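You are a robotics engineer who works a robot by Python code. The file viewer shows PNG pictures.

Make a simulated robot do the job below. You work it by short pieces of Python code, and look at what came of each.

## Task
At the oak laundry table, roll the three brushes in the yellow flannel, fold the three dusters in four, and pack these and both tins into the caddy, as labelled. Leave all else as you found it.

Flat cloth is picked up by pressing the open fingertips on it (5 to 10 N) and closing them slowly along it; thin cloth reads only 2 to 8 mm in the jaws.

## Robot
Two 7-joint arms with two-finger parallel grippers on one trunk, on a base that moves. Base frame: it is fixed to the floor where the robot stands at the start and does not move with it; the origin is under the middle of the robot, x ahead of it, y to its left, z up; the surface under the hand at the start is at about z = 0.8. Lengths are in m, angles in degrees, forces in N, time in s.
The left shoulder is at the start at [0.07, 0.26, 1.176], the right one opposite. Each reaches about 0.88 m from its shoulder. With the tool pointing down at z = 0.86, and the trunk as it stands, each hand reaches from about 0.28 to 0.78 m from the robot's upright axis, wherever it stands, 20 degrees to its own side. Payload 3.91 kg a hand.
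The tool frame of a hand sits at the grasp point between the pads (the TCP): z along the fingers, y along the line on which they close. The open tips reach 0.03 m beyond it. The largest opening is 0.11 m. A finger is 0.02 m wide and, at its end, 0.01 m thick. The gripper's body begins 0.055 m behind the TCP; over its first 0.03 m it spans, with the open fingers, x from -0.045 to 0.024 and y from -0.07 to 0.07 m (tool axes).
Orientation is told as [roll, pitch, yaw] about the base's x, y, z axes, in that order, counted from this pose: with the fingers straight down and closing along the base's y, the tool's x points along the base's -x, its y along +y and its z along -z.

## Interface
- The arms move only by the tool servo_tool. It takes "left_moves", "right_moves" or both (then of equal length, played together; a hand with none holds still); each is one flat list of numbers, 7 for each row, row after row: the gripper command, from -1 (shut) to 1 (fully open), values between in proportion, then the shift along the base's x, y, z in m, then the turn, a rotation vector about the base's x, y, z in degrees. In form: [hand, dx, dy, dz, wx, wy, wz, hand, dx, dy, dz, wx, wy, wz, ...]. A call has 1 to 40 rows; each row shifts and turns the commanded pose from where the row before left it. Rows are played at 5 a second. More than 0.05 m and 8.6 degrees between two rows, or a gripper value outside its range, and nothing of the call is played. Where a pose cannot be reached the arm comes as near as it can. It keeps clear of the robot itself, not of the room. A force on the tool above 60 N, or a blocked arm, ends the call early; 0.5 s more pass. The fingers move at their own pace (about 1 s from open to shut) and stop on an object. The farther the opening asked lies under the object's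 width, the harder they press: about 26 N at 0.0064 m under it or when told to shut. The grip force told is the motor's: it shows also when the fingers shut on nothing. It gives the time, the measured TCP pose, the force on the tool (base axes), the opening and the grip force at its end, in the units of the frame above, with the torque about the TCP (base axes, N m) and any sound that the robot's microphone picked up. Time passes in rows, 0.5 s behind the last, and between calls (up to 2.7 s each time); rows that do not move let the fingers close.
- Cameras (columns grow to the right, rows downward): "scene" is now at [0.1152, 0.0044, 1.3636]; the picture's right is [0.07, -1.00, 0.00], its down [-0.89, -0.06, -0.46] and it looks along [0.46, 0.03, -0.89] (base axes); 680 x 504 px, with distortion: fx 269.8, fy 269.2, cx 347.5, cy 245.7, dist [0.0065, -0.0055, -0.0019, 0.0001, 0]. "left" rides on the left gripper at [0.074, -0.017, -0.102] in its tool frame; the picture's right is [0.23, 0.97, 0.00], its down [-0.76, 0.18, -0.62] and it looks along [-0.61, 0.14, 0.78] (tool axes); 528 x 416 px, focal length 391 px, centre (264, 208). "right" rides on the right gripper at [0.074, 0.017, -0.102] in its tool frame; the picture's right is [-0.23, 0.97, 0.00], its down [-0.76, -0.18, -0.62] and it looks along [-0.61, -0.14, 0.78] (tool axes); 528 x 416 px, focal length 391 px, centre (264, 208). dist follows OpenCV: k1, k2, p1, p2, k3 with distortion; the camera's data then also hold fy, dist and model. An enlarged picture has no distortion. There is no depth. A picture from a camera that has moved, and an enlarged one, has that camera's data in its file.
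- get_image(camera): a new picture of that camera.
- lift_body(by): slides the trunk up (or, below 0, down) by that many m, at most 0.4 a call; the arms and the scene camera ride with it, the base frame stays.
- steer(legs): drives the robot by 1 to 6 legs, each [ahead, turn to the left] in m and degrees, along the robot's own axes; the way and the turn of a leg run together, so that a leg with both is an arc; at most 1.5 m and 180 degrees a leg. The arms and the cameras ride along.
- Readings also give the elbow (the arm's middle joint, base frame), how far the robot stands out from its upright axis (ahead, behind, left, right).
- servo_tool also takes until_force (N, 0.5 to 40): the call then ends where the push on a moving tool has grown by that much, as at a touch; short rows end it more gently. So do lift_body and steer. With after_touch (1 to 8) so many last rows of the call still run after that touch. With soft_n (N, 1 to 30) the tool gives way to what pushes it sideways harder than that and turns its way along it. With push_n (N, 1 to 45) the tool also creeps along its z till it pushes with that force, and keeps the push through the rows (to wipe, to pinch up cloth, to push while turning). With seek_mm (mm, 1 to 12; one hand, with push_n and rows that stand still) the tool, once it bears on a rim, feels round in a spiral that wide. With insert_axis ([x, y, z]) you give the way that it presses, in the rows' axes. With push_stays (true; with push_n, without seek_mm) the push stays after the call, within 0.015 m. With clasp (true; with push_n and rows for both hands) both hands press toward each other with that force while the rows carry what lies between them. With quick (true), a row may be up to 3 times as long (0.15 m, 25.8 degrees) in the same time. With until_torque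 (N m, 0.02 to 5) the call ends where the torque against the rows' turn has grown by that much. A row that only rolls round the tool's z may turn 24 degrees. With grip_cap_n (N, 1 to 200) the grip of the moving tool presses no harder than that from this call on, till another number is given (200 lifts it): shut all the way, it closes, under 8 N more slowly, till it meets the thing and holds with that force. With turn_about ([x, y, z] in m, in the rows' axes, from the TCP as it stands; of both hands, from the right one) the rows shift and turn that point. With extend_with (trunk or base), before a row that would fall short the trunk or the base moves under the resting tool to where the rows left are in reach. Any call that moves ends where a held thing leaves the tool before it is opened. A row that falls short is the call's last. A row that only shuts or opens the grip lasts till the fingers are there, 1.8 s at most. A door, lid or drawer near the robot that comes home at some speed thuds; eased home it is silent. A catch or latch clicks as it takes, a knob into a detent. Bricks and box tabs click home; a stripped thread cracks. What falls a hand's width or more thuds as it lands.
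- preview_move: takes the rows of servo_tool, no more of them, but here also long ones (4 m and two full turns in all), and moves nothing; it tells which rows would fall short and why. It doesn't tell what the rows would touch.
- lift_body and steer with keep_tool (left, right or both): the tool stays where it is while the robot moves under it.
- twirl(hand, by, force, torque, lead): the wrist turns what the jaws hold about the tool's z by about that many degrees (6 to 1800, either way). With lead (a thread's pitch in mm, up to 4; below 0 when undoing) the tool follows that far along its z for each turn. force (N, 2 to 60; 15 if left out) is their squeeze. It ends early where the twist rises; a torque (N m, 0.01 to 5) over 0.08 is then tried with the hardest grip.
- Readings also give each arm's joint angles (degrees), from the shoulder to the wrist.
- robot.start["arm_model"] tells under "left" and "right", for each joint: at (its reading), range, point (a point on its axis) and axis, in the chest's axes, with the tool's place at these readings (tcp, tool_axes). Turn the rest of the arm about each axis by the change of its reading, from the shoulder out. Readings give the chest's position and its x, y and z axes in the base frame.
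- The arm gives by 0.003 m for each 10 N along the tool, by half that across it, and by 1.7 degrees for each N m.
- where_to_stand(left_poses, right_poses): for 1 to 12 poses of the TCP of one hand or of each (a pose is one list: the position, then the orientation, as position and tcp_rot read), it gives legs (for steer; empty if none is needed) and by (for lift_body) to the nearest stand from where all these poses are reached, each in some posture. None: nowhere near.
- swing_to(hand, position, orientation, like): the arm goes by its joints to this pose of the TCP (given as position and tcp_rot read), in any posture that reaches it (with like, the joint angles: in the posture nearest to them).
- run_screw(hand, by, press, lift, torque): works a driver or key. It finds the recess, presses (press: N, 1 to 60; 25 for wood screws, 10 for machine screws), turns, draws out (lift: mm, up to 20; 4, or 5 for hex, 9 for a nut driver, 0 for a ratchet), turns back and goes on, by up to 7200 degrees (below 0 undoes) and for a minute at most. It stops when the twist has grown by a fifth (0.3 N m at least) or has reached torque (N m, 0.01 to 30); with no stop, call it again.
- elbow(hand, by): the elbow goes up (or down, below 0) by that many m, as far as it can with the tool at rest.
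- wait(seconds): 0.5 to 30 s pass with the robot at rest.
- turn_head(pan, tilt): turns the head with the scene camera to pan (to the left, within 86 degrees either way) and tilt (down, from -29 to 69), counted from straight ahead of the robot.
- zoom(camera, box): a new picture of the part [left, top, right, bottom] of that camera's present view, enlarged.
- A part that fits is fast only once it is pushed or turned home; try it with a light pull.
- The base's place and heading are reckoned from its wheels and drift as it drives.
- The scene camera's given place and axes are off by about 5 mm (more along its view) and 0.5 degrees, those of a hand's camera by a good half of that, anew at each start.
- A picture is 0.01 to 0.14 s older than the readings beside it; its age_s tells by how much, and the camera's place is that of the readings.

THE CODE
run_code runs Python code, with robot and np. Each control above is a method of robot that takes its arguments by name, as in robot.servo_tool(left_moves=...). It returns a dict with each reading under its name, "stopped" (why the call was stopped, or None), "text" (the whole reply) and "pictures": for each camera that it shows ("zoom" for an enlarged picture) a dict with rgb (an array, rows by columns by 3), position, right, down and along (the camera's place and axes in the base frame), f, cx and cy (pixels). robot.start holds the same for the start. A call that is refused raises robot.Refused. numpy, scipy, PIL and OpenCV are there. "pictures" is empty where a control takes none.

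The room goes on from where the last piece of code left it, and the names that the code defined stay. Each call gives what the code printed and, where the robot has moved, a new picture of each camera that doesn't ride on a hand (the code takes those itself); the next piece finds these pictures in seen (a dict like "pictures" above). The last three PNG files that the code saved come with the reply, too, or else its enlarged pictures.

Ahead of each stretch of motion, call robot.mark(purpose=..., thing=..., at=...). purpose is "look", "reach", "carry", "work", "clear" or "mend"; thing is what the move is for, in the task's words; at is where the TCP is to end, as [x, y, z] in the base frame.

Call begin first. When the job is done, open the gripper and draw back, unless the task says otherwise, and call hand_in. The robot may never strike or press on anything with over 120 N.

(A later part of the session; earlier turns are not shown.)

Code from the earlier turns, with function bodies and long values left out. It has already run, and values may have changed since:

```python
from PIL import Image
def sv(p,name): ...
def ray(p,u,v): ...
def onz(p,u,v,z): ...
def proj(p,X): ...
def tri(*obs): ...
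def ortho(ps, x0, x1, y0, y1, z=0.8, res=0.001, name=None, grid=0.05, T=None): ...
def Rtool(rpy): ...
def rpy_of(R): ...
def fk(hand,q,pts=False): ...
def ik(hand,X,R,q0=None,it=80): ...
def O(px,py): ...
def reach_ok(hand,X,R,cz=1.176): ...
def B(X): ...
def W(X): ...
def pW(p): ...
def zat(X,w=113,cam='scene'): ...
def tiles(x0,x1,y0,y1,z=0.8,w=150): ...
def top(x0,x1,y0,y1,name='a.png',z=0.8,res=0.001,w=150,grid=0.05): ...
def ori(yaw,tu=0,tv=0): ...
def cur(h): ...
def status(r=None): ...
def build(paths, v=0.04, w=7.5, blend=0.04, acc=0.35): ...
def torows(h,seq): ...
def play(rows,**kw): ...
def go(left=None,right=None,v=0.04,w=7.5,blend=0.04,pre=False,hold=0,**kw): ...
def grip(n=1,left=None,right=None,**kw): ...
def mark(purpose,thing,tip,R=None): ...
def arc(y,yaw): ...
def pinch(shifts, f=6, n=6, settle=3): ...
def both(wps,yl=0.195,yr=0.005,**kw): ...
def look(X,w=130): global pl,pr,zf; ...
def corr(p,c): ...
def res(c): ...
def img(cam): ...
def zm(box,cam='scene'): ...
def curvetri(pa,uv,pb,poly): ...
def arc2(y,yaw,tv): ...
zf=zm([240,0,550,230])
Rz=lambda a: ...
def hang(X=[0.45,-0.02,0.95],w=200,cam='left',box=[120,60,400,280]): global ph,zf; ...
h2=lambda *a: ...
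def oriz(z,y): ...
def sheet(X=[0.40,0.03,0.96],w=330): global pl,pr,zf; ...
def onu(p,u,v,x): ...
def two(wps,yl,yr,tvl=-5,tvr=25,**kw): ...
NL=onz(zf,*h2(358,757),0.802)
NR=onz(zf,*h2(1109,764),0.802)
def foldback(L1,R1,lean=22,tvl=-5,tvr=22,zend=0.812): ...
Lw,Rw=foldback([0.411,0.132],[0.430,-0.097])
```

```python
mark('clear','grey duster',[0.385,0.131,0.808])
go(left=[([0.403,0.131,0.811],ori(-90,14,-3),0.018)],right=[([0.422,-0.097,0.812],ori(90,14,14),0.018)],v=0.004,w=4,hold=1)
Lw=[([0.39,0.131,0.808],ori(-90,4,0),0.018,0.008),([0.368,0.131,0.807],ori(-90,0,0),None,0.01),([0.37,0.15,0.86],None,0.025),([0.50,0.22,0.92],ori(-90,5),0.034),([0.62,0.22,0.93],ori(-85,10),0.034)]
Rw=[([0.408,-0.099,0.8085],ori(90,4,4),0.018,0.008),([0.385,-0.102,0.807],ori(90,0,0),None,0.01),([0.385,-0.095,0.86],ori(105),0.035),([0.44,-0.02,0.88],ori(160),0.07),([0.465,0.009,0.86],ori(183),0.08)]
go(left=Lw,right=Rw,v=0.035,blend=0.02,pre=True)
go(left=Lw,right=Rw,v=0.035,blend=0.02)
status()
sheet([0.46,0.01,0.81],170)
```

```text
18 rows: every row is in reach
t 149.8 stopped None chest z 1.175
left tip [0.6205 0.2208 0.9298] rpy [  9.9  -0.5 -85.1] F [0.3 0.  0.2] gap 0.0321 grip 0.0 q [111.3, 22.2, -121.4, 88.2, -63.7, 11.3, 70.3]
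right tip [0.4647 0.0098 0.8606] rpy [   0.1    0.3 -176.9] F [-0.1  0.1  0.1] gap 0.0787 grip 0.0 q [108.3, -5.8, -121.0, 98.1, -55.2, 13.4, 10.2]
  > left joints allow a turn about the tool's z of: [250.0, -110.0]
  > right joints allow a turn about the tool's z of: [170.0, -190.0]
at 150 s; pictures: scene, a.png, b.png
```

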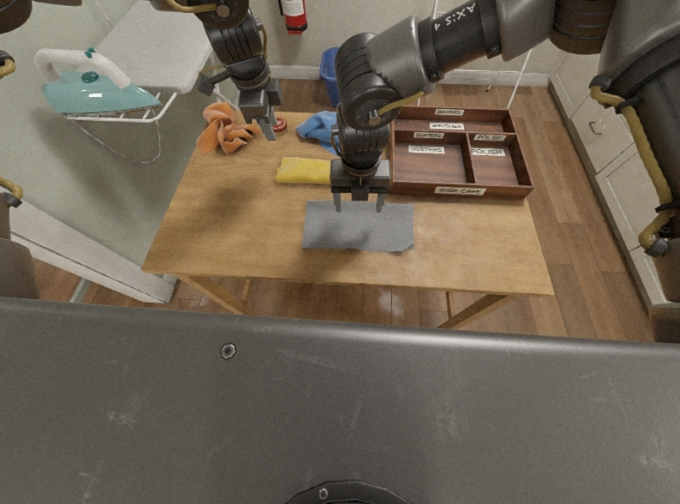

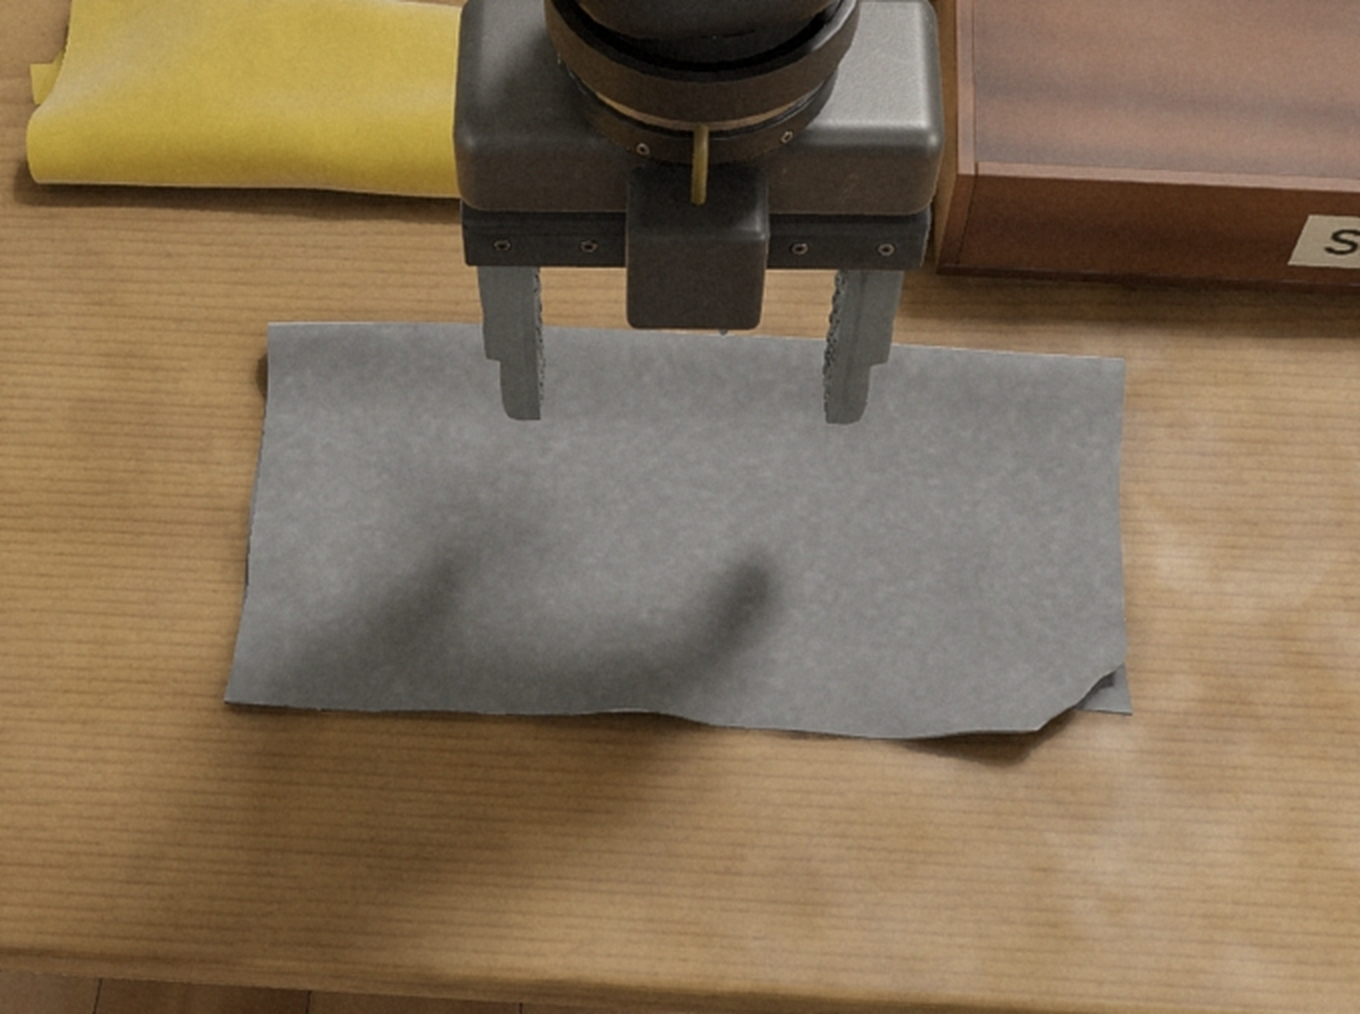

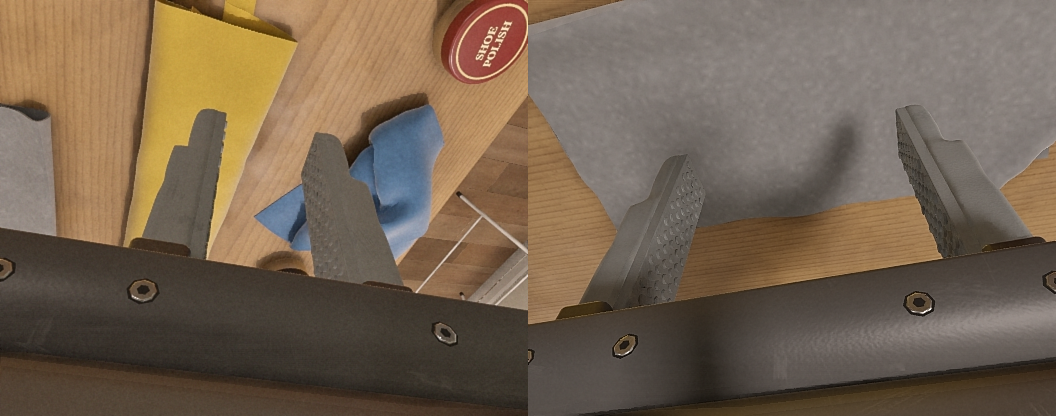

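```python
zc1=zat([0.41,-0.10,0.805],60);sv(zc1,'a.png')
ortho(zf,0.35,0.57,-0.16,0.18,z=0.804,res=0.0004,name='b.png',grid=0.02);
sv(zm([200,0,400,158],'left'),'c.png')
```

```text
at 150 s; pictures: a.png, b.png, c.png
```

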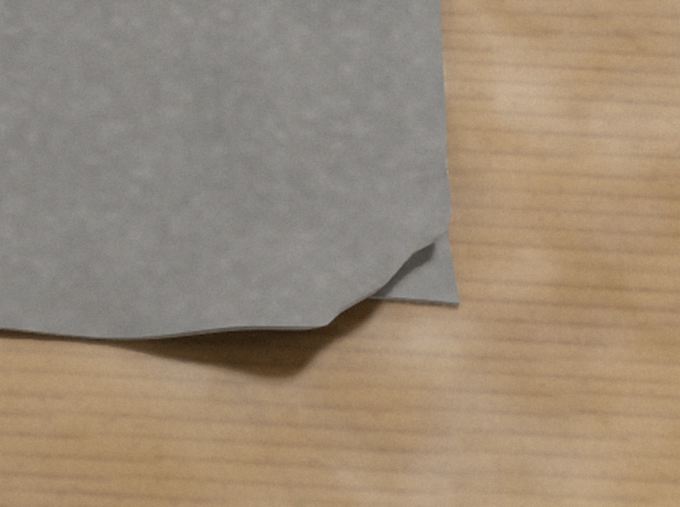

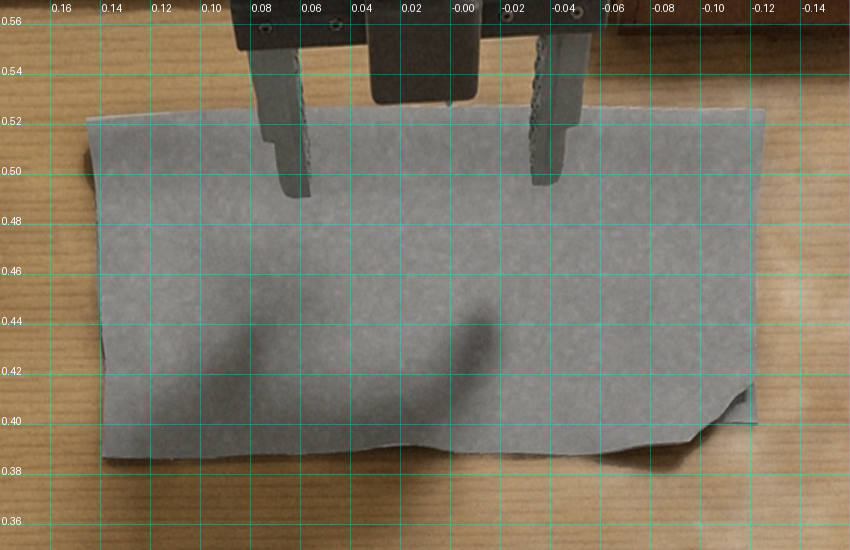

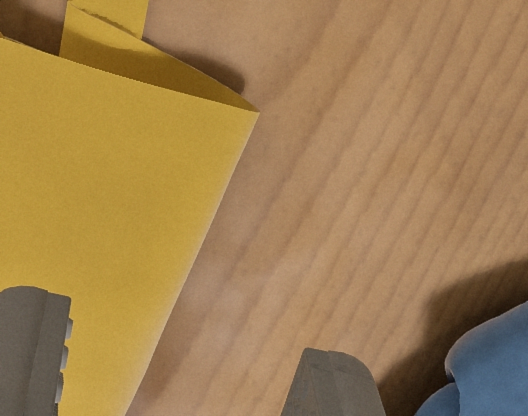

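```python
mark('reach','grey duster',[0.459,0.009,0.803])
go(right=[([0.459,0.009,0.825],ori(180.5),0.08),([0.459,0.009,0.805],None,None,0.012)],v=0.02)
mark('work','grey duster',[0.459,0.009,0.803])
pinch({'right':[0,0,0]},n=9,settle=3,f=6)
status()
sheet([0.46,0.01,0.81],170)
```

```text
t 156.5 stopped None chest z 1.175
left tip [0.6201 0.2207 0.9298] rpy [ 10.1  -0.5 -85.1] F [-0.   0.1  0.2] gap 0.0321 grip 0.1 q [111.3, 22.3, -121.3, 88.4, -63.6, 11.0, 70.5]
right tip [0.4595 0.0084 0.8019] rpy [   0.1    0.  -179.7] F [-0.7 -0.8  5.4] gap 0.0101 grip 25.8 q [101.0, -7.0, -123.8, 95.2, -54.2, 7.9, 11.3]
  > right joints allow a turn about the tool's z of: [170.0, -190.0]
at 157 s; pictures: scene, a.png, b.png
```

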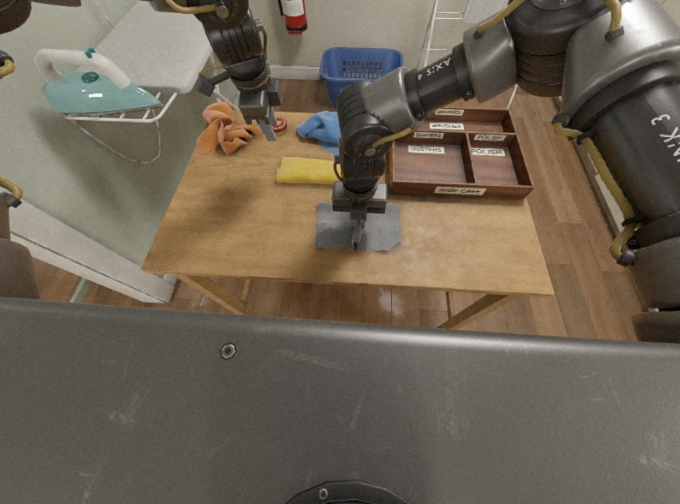

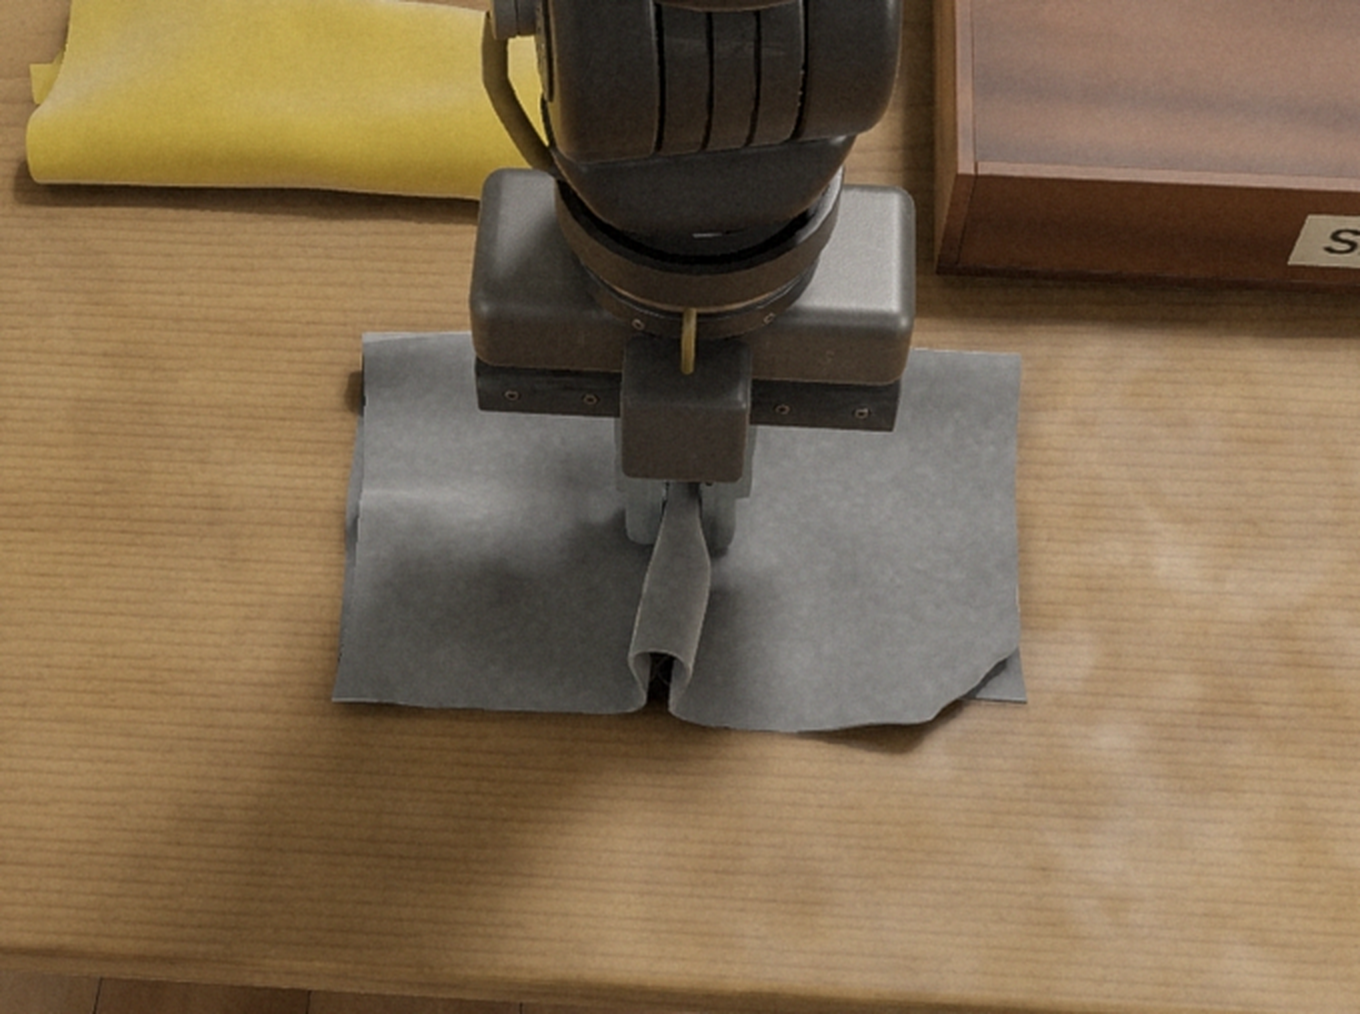

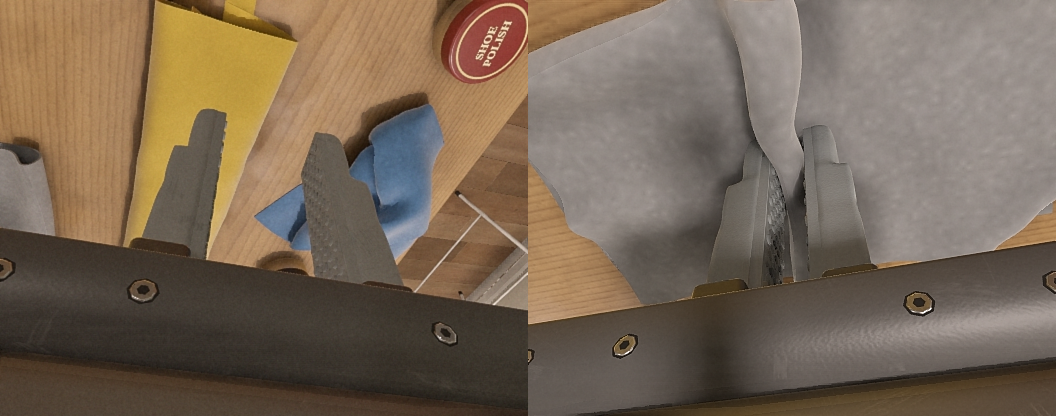

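```python
mark('work','grey duster',[0.445,-0.20,0.915],ori(180))
go(right=[([0.458,0.005,0.925],ori(180),0),([0.445,-0.19,0.925],ori(180,0,5))],v=0.025,blend=0.035,hold=1)
status()
sheet([0.445,-0.19,0.86],150)
```

```text
t 159.9 stopped None chest z 1.1745
left tip [0.6205 0.2208 0.9295] rpy [ 10.   -0.5 -85.1] F [ 0.1 -0.1  0. ] gap 0.0321 grip 0.0 q [111.4, 22.3, -121.3, 88.4, -63.6, 11.0, 70.4]
right tip [ 0.444  -0.1899  0.922 ] rpy [  -4.9   -0.2 -179.7] F [ 0.2  0.2 -0.3] gap 0.0099 grip 25.5 q [117.4, 29.4, -122.1, 123.8, -57.4, 10.4, 1.0]
  > right joints allow a turn about the tool's z of: [170.0, -170.0]
at 161 s; pictures: scene, a.png, b.png
```

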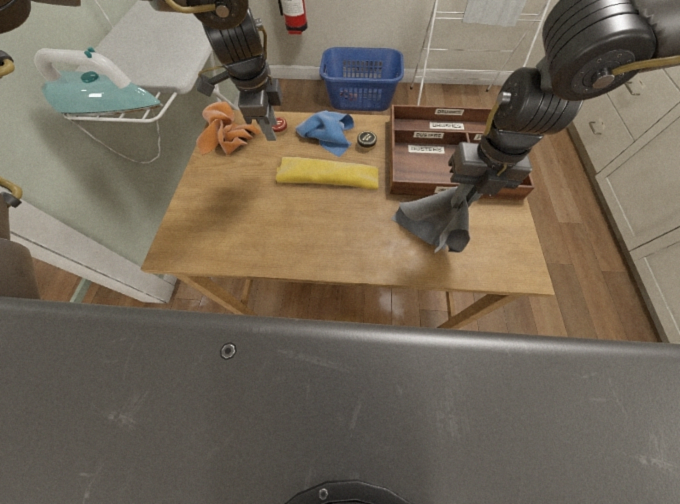

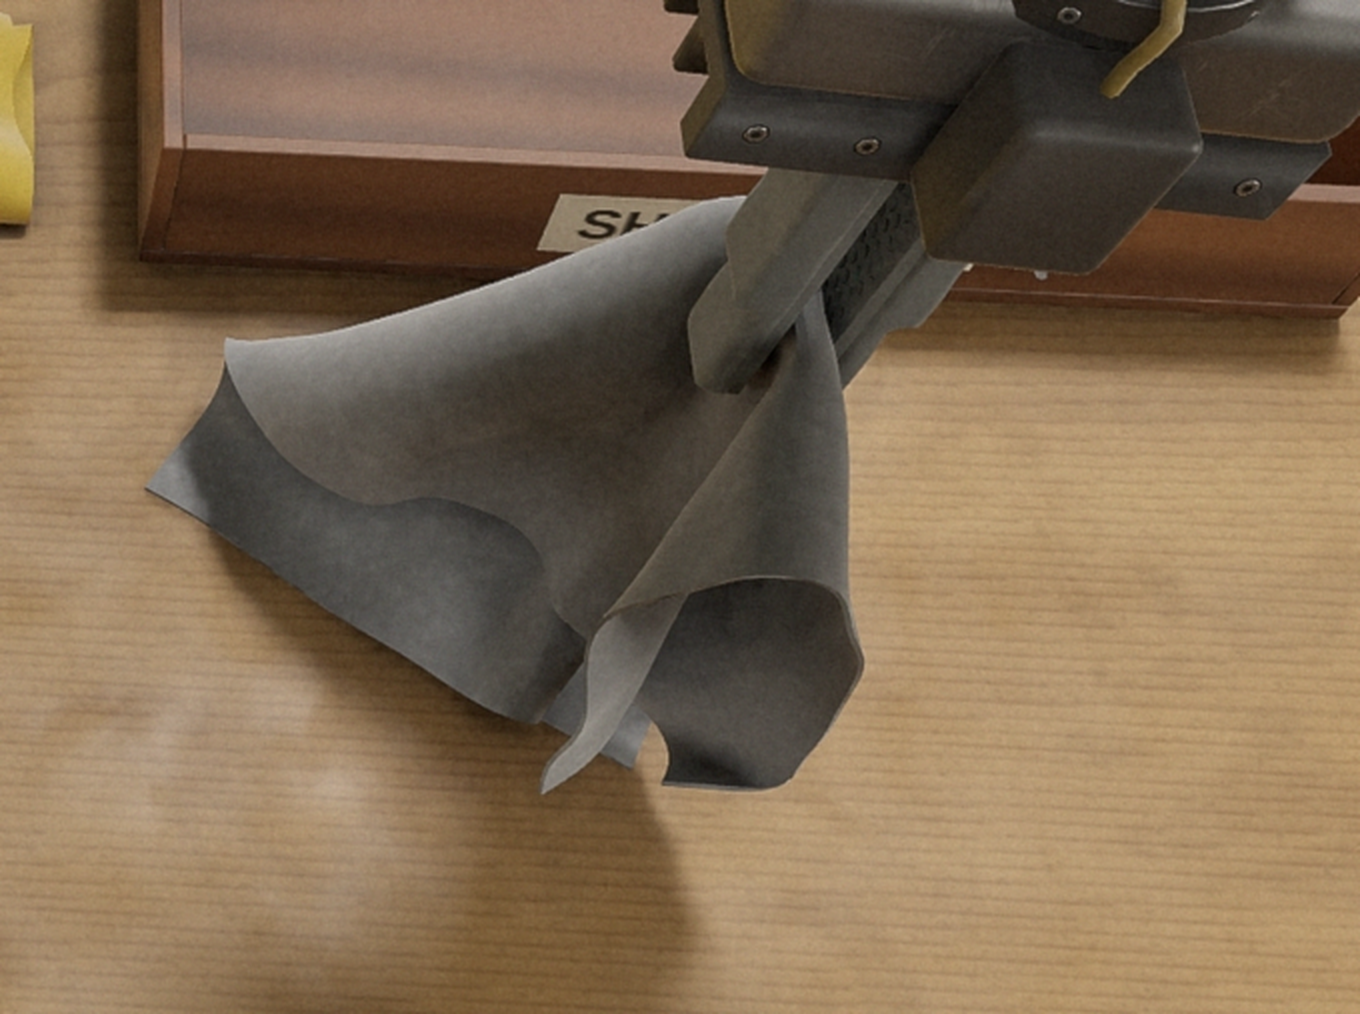

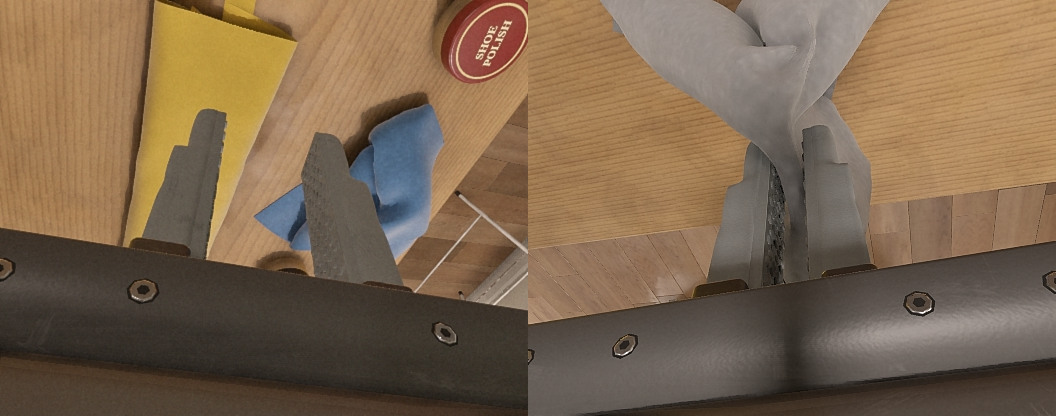

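```python
zf=zat([0.445,-0.17,0.86],105);Image.fromarray(zf['rgb']).resize((1360,1014),Image.LANCZOS).save('a.png')
ph=zm([60,0,420,284],'right');Image.fromarray(ph['rgb']).resize((1056,832),Image.LANCZOS).save('b.png')
sv(img('right'),'c.png')
```

```text
at 161 s; pictures: a.png, b.png, c.png
```

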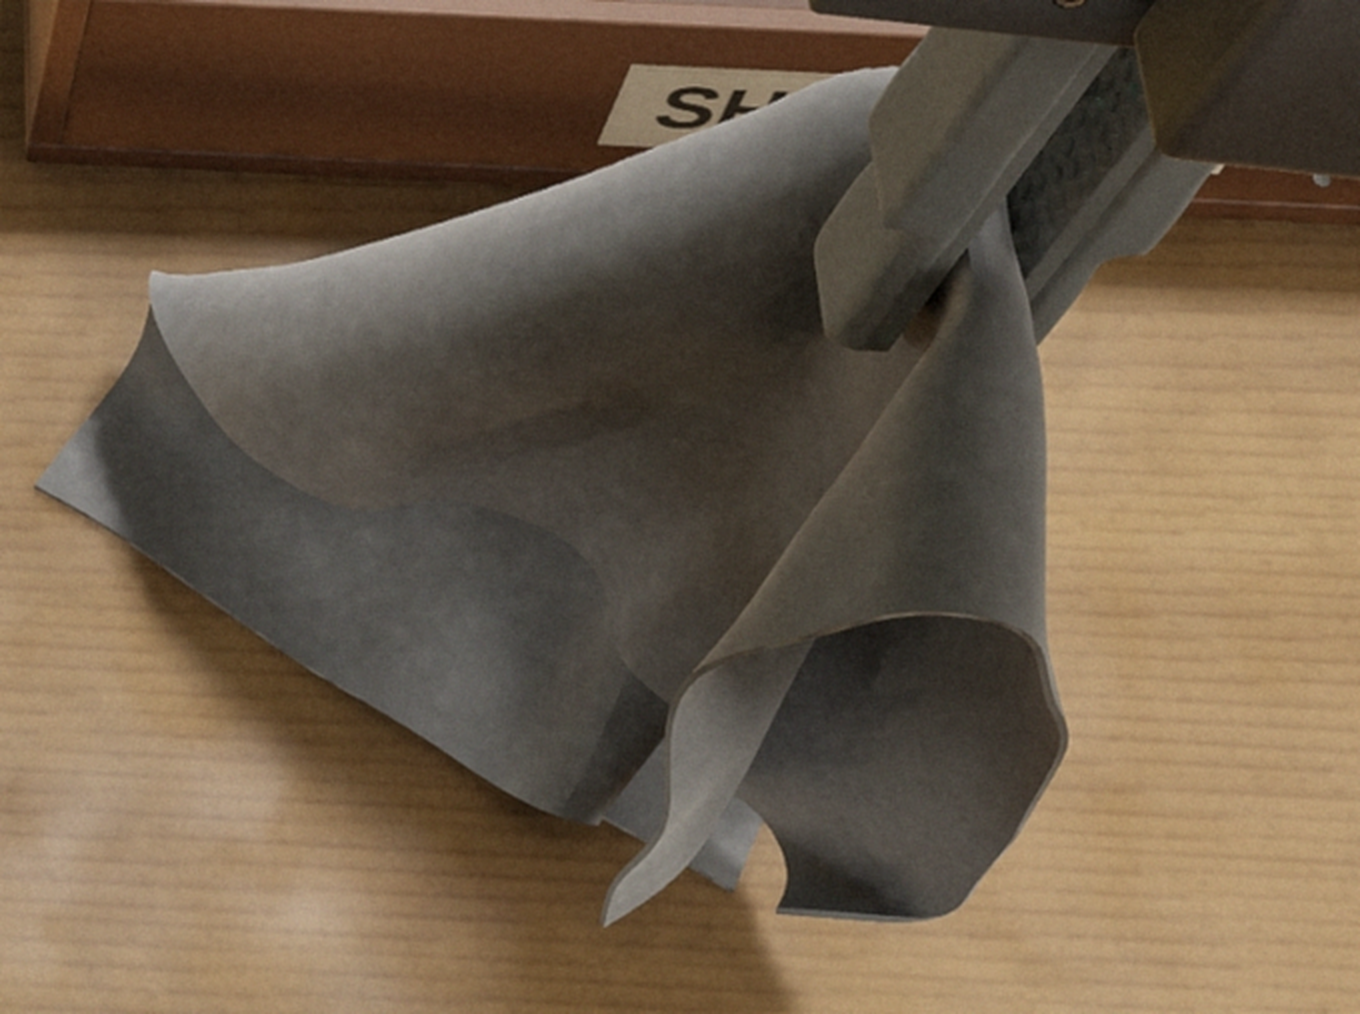

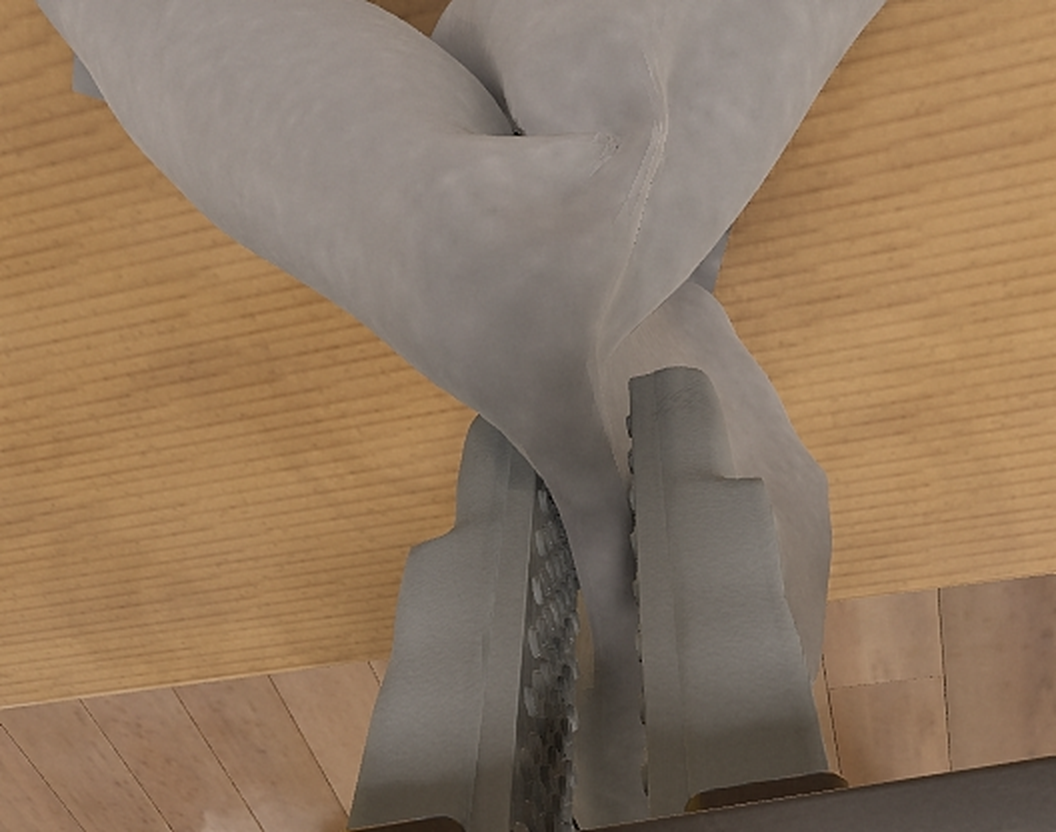

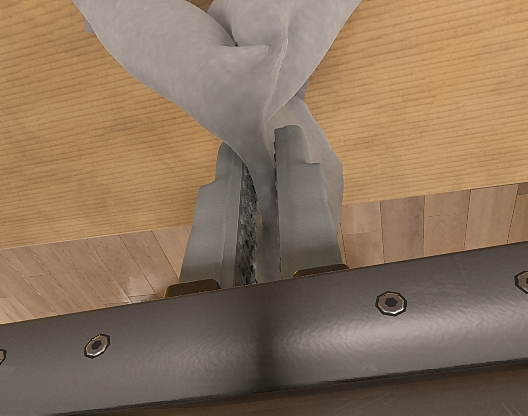

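```python
mark('mend','grey duster',[0.45,-0.05,1.14],ori(180))
Lw=[([0.54,0.23,0.94],ori(-90,0,-25),0.05),([0.45,0.19,0.93],ori(-90,0,-62),0.055)]
Rw=[([0.445,-0.14,1.05],ori(180,0,5),0),([0.45,-0.05,1.14],ori(180,0,0))]
go(left=Lw,right=Rw,v=0.03,blend=0.08,hold=2)
status()
```

```text
t 163.9 stopped None chest z 1.1747
left tip [0.4501 0.1901 0.9301] rpy [  0.1 -62.2 -90. ] F [-0.8  1.7 -3.7] gap 0.0541 grip 0.0 q [88.5, 64.1, -109.3, 114.8, -20.9, 29.8, 59.4]
right tip [ 0.4502 -0.0494  1.1405] rpy [ -0.4   0.1 180. ] F [ 0.4 -0.1  0.5] gap 0.0099 grip 25.3 q [139.7, 6.9, -110.5, 100.8, -65.7, 45.7, 5.2]
  > left joints allow a turn about the tool's z of: [230.0, -110.0]
  > right joints allow a turn about the tool's z of: [170.0, -190.0]
at 164 s; pictures: scene
```

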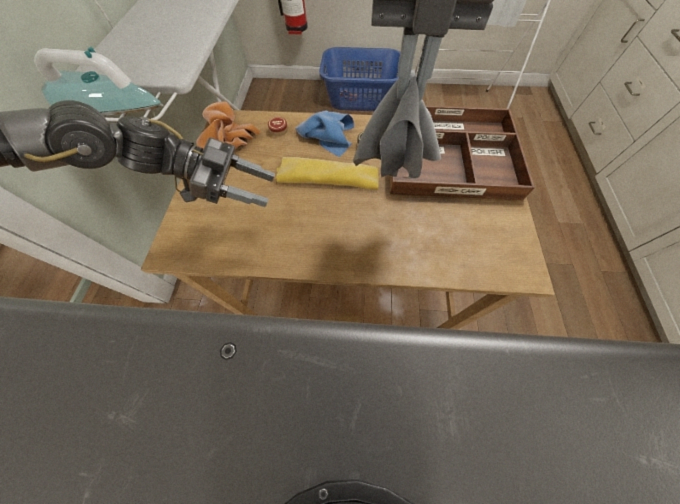

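```python
hang(X=[0.45,-0.04,0.97],w=220,box=[80,0,460,300])
```

```text
at 167 s; pictures: a.png, b.png
```

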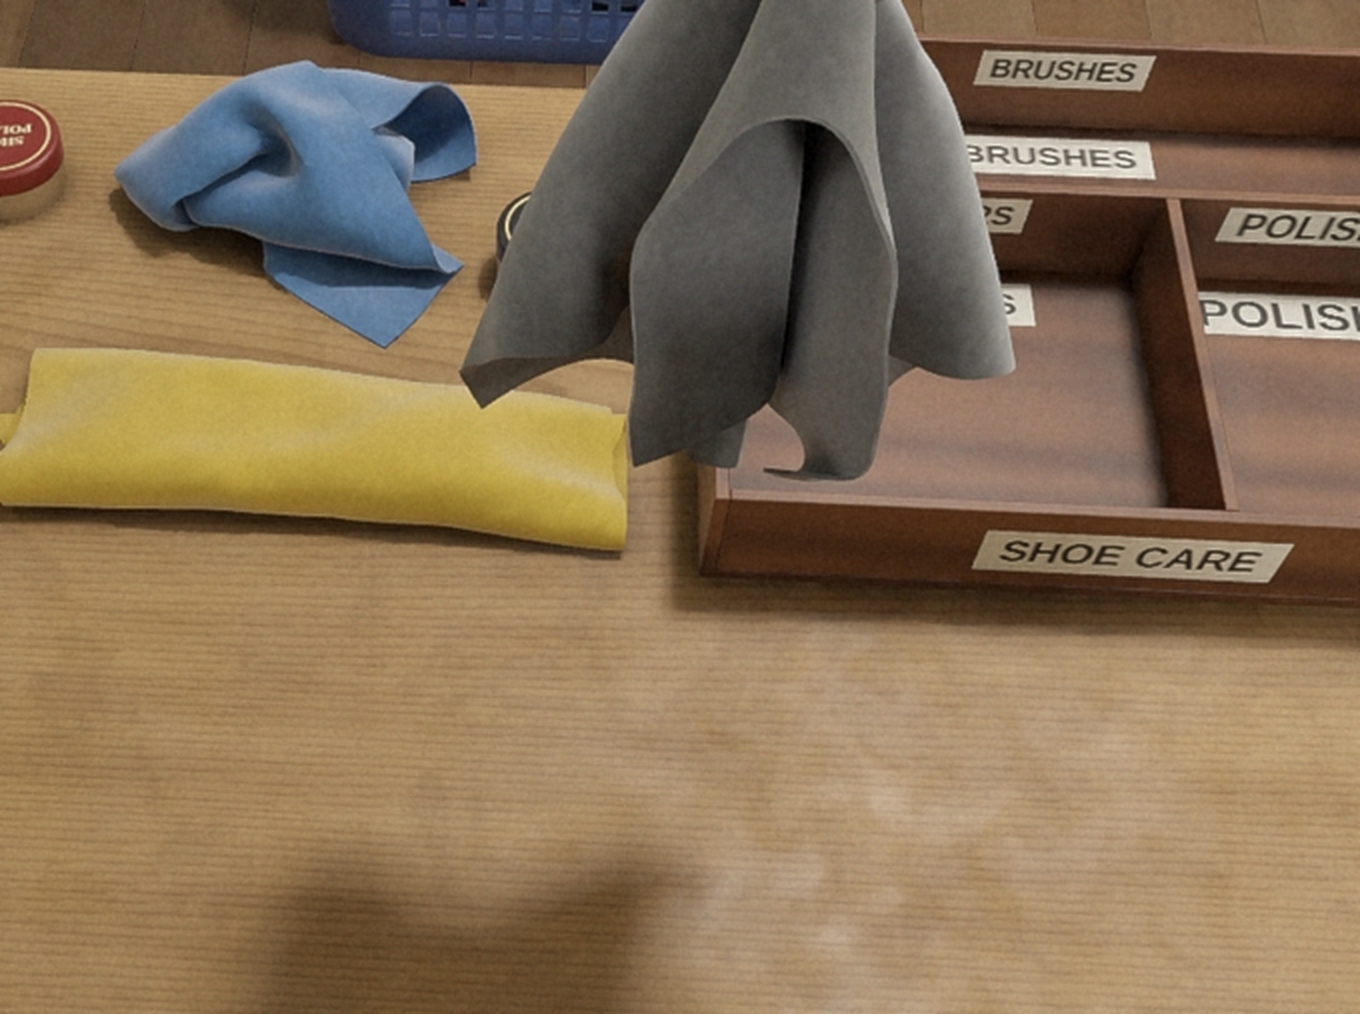

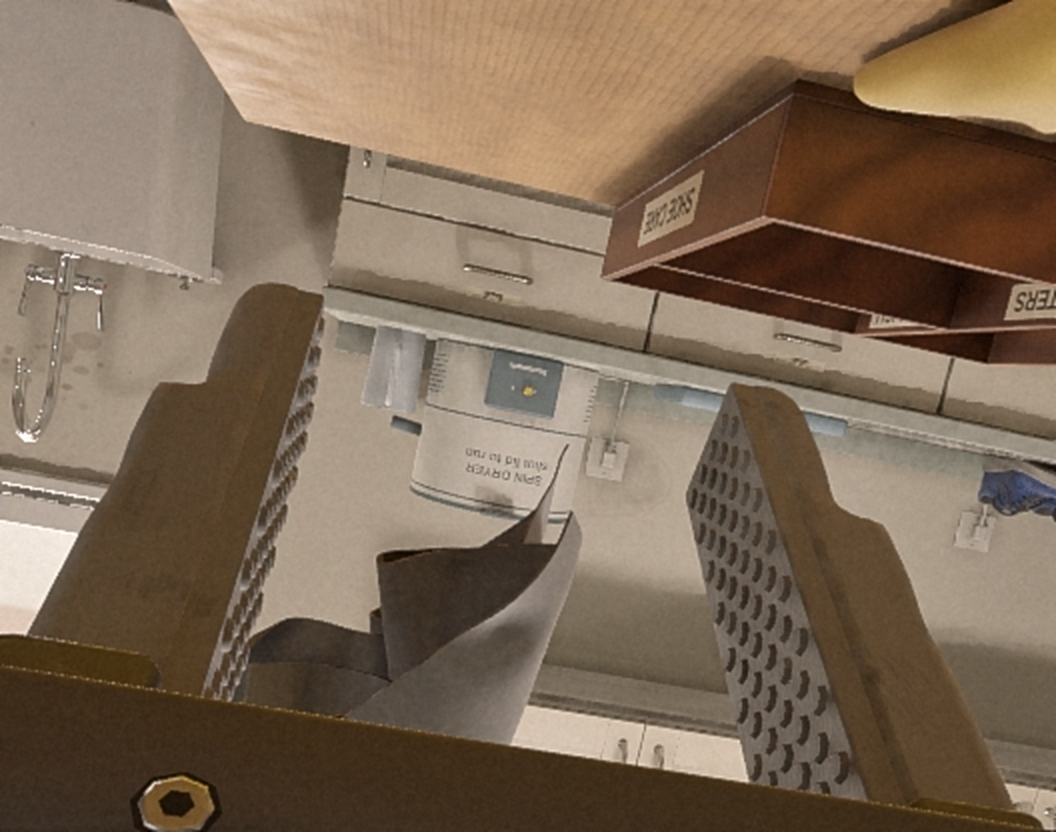

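```python
print('C',tri((zf,*h2(483,408)),(ph,*h2(572,511))), tri((zf,*h2(483,408)),(ph,*h2(568,444))))
print('C knee',tri((zf,*h2(460,373)),(ph,*h2(582,535))))
print('D',tri((zf,*h2(735,467)),(ph,*h2(568,444))))
zf2=zat([0.49,0.0,0.97],90);Image.fromarray(zf2['rgb']).resize((1020,760),Image.LANCZOS).save('a.png')
ph2=zm([190,140,330,250],'left');Image.fromarray(ph2['rgb']).resize((1056,832),Image.LANCZOS).save('b.png')
```

```text
C (array([0.4943, 0.0222, 0.96  ]), [0.0004, 0.0004]) (array([0.4953, 0.0212, 0.9467]), [0.0082, 0.0082])
C knee (array([0.4988, 0.0295, 0.9671]), [0.0017, 0.0017])
D (array([ 0.4992, -0.0604,  0.9409]), [0.0056, 0.0056])
at 167 s; pictures: a.png, b.png
```

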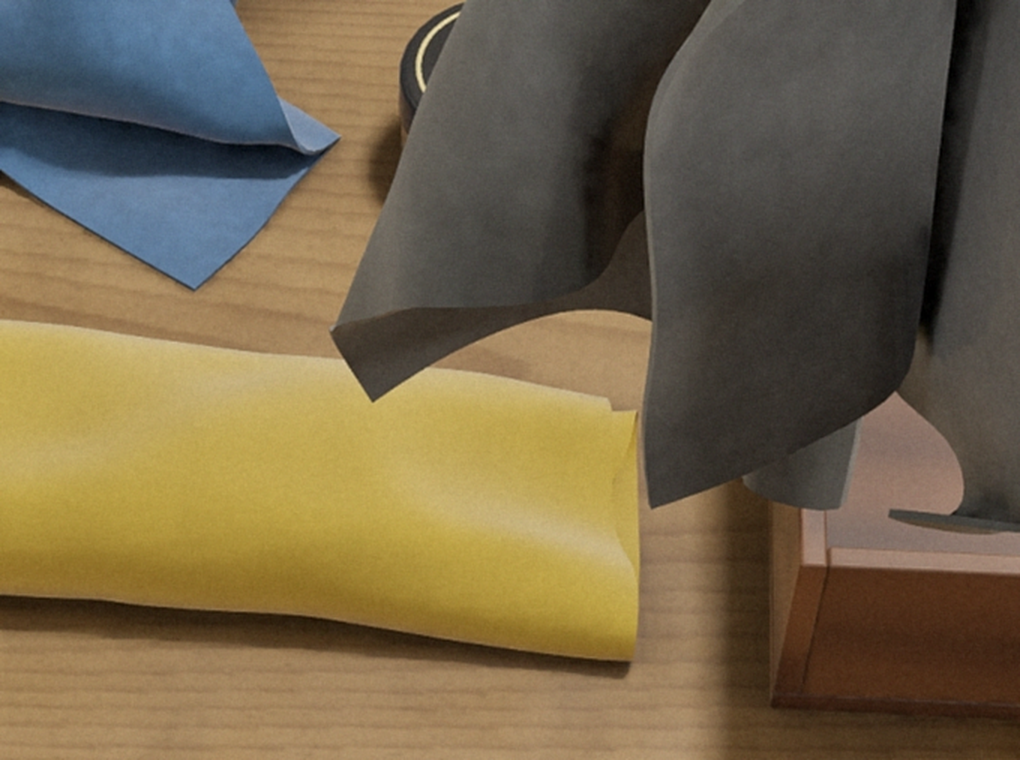

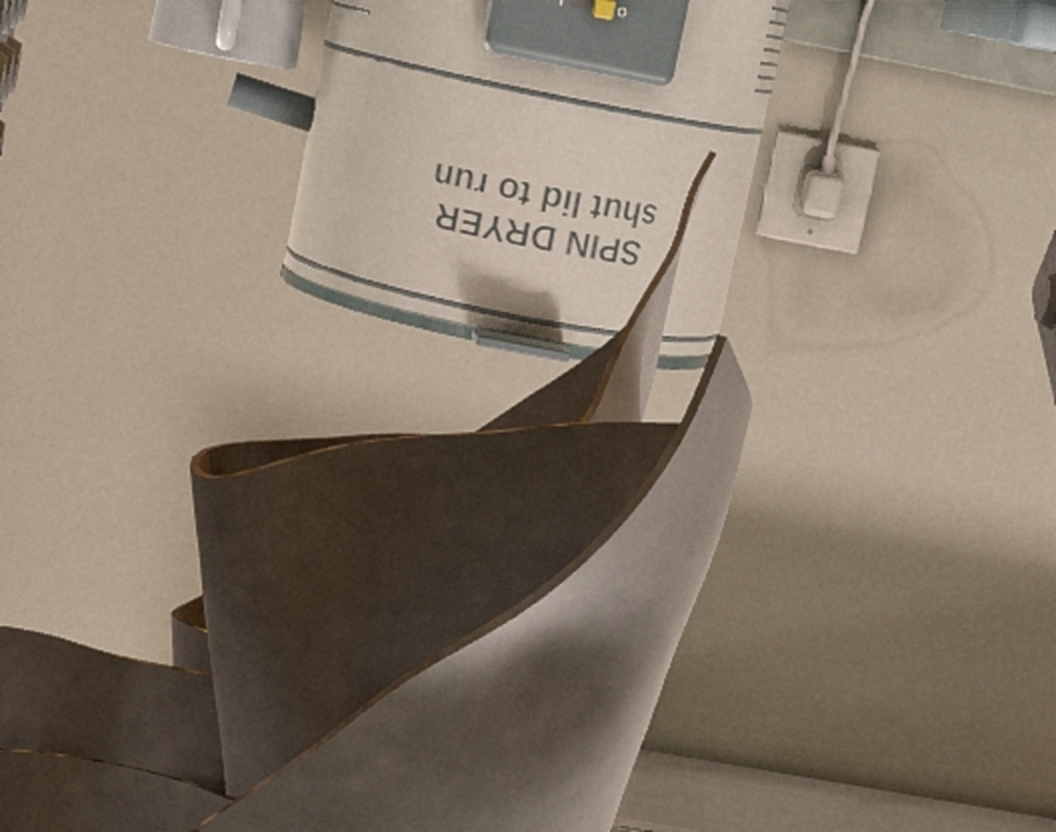

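```python
k=680/1020
apex=np.array([0.45,-0.0494,1.165])
for n,uv in dict(E=(650,508),Eedge=(647,200),Ebot=(900,390)).items():
    o,d=ray(zf2,uv[0]*k,uv[1]*k)
    print(n,[ (onu(zf2,uv[0]*k,uv[1]*k,x).round(3),round(np.linalg.norm(onu(zf2,uv[0]*k,uv[1]*k,x)-apex),3)) for x in(0.39,0.41,0.43)])
for uv in[(843,508),(750,492)]:print('D',tri((zf2,uv[0]*k,uv[1]*k),(ph2,356,76)))
pl=img('left');Image.fromarray(pl['rgb']).resize((1056,832),Image.LANCZOS).save('a.png')
print(proj(pl,[[0.40,-0.01,1.03],[0.42,-0.01,1.01]])*2)
```

```text
E [(array([ 0.39 , -0.019,  1.051]), np.float64(0.132)), (array([ 0.41 , -0.02 ,  1.029]), np.float64(0.145)), (array([ 0.43 , -0.022,  1.007]), np.float64(0.162))]
Eedge [(array([ 0.39 , -0.013,  1.103]), np.float64(0.094)), (array([ 0.41 , -0.015,  1.084]), np.float64(0.096)), (array([ 0.43 , -0.016,  1.066]), np.float64(0.106))]
Ebot [(array([ 0.39 , -0.047,  1.075]), np.float64(0.109)), (array([ 0.41 , -0.051,  1.054]), np.float64(0.118)), (array([ 0.43 , -0.055,  1.034]), np.float64(0.133))]
D (array([ 0.4994, -0.0615,  0.9409]), [0.0056, 0.0056])
D (array([ 0.4983, -0.0449,  0.9416]), [0.0033, 0.0033])
[[326.3154 470.3214]
 [377.8599 435.5574]]
at 167 s; pictures: a.png
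```

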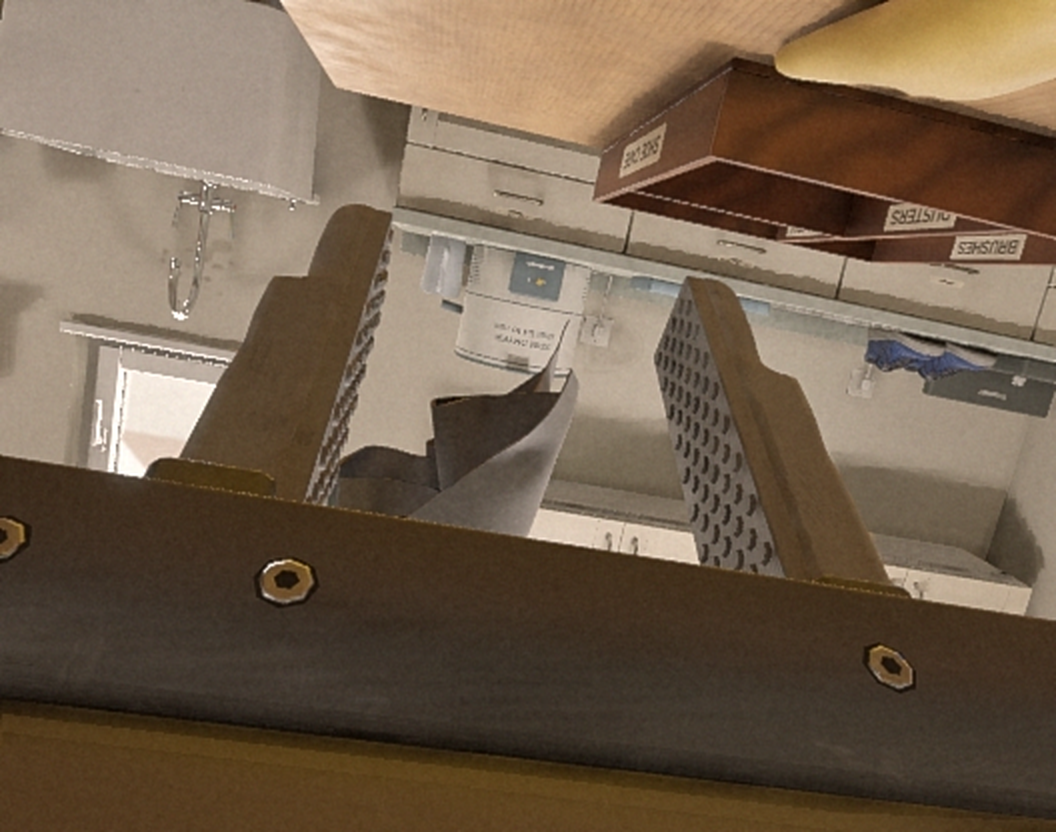

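```python
RL=oriz([0,-1,-0.05],[1,0,0])
Lw=[([0.43,0.075,1.04],RL,0.055)];Rw=[([0.45,-0.05,1.14],ori(145),0)]
go(left=Lw,right=Rw,pre=True)
mark('mend','grey duster',[0.43,-0.01,1.04],RL)
go(left=Lw,right=Rw,v=0.03,w=5,hold=2)
status()
```

```text
6 rows: every row is in reach
t 168.9 stopped None chest z 1.175
left tip [0.4296 0.0749 1.0401] rpy [  4.7 -87.2 -94.6] F [ 0.1  1.8 -4.3] gap 0.0541 grip 0.0 q [78.6, 57.4, -100.3, 123.8, 3.1, 23.2, 71.0]
right tip [ 0.4504 -0.0497  1.1402] rpy [  0.   -0.1 145. ] F [-0.2  0.3  0.3] gap 0.0095 grip 25.1 q [139.0, 6.8, -109.6, 100.2, -67.5, 45.6, 39.4]
  > left joints allow a turn about the tool's z of: [240.0, -100.0]
  > right joints allow a turn about the tool's z of: [130.0, -230.0]
at 169 s; pictures: scene
```

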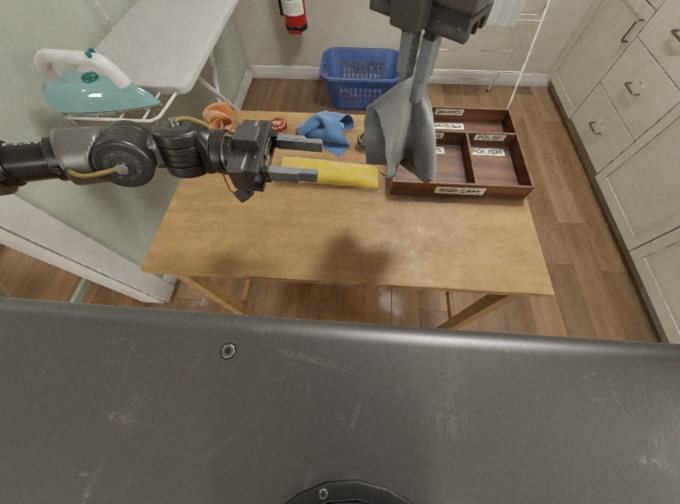

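```python
hang(X=[0.44,0.0,1.03],w=170,box=[100,0,440,268])
```

```text
at 169 s; pictures: a.png, b.png
```

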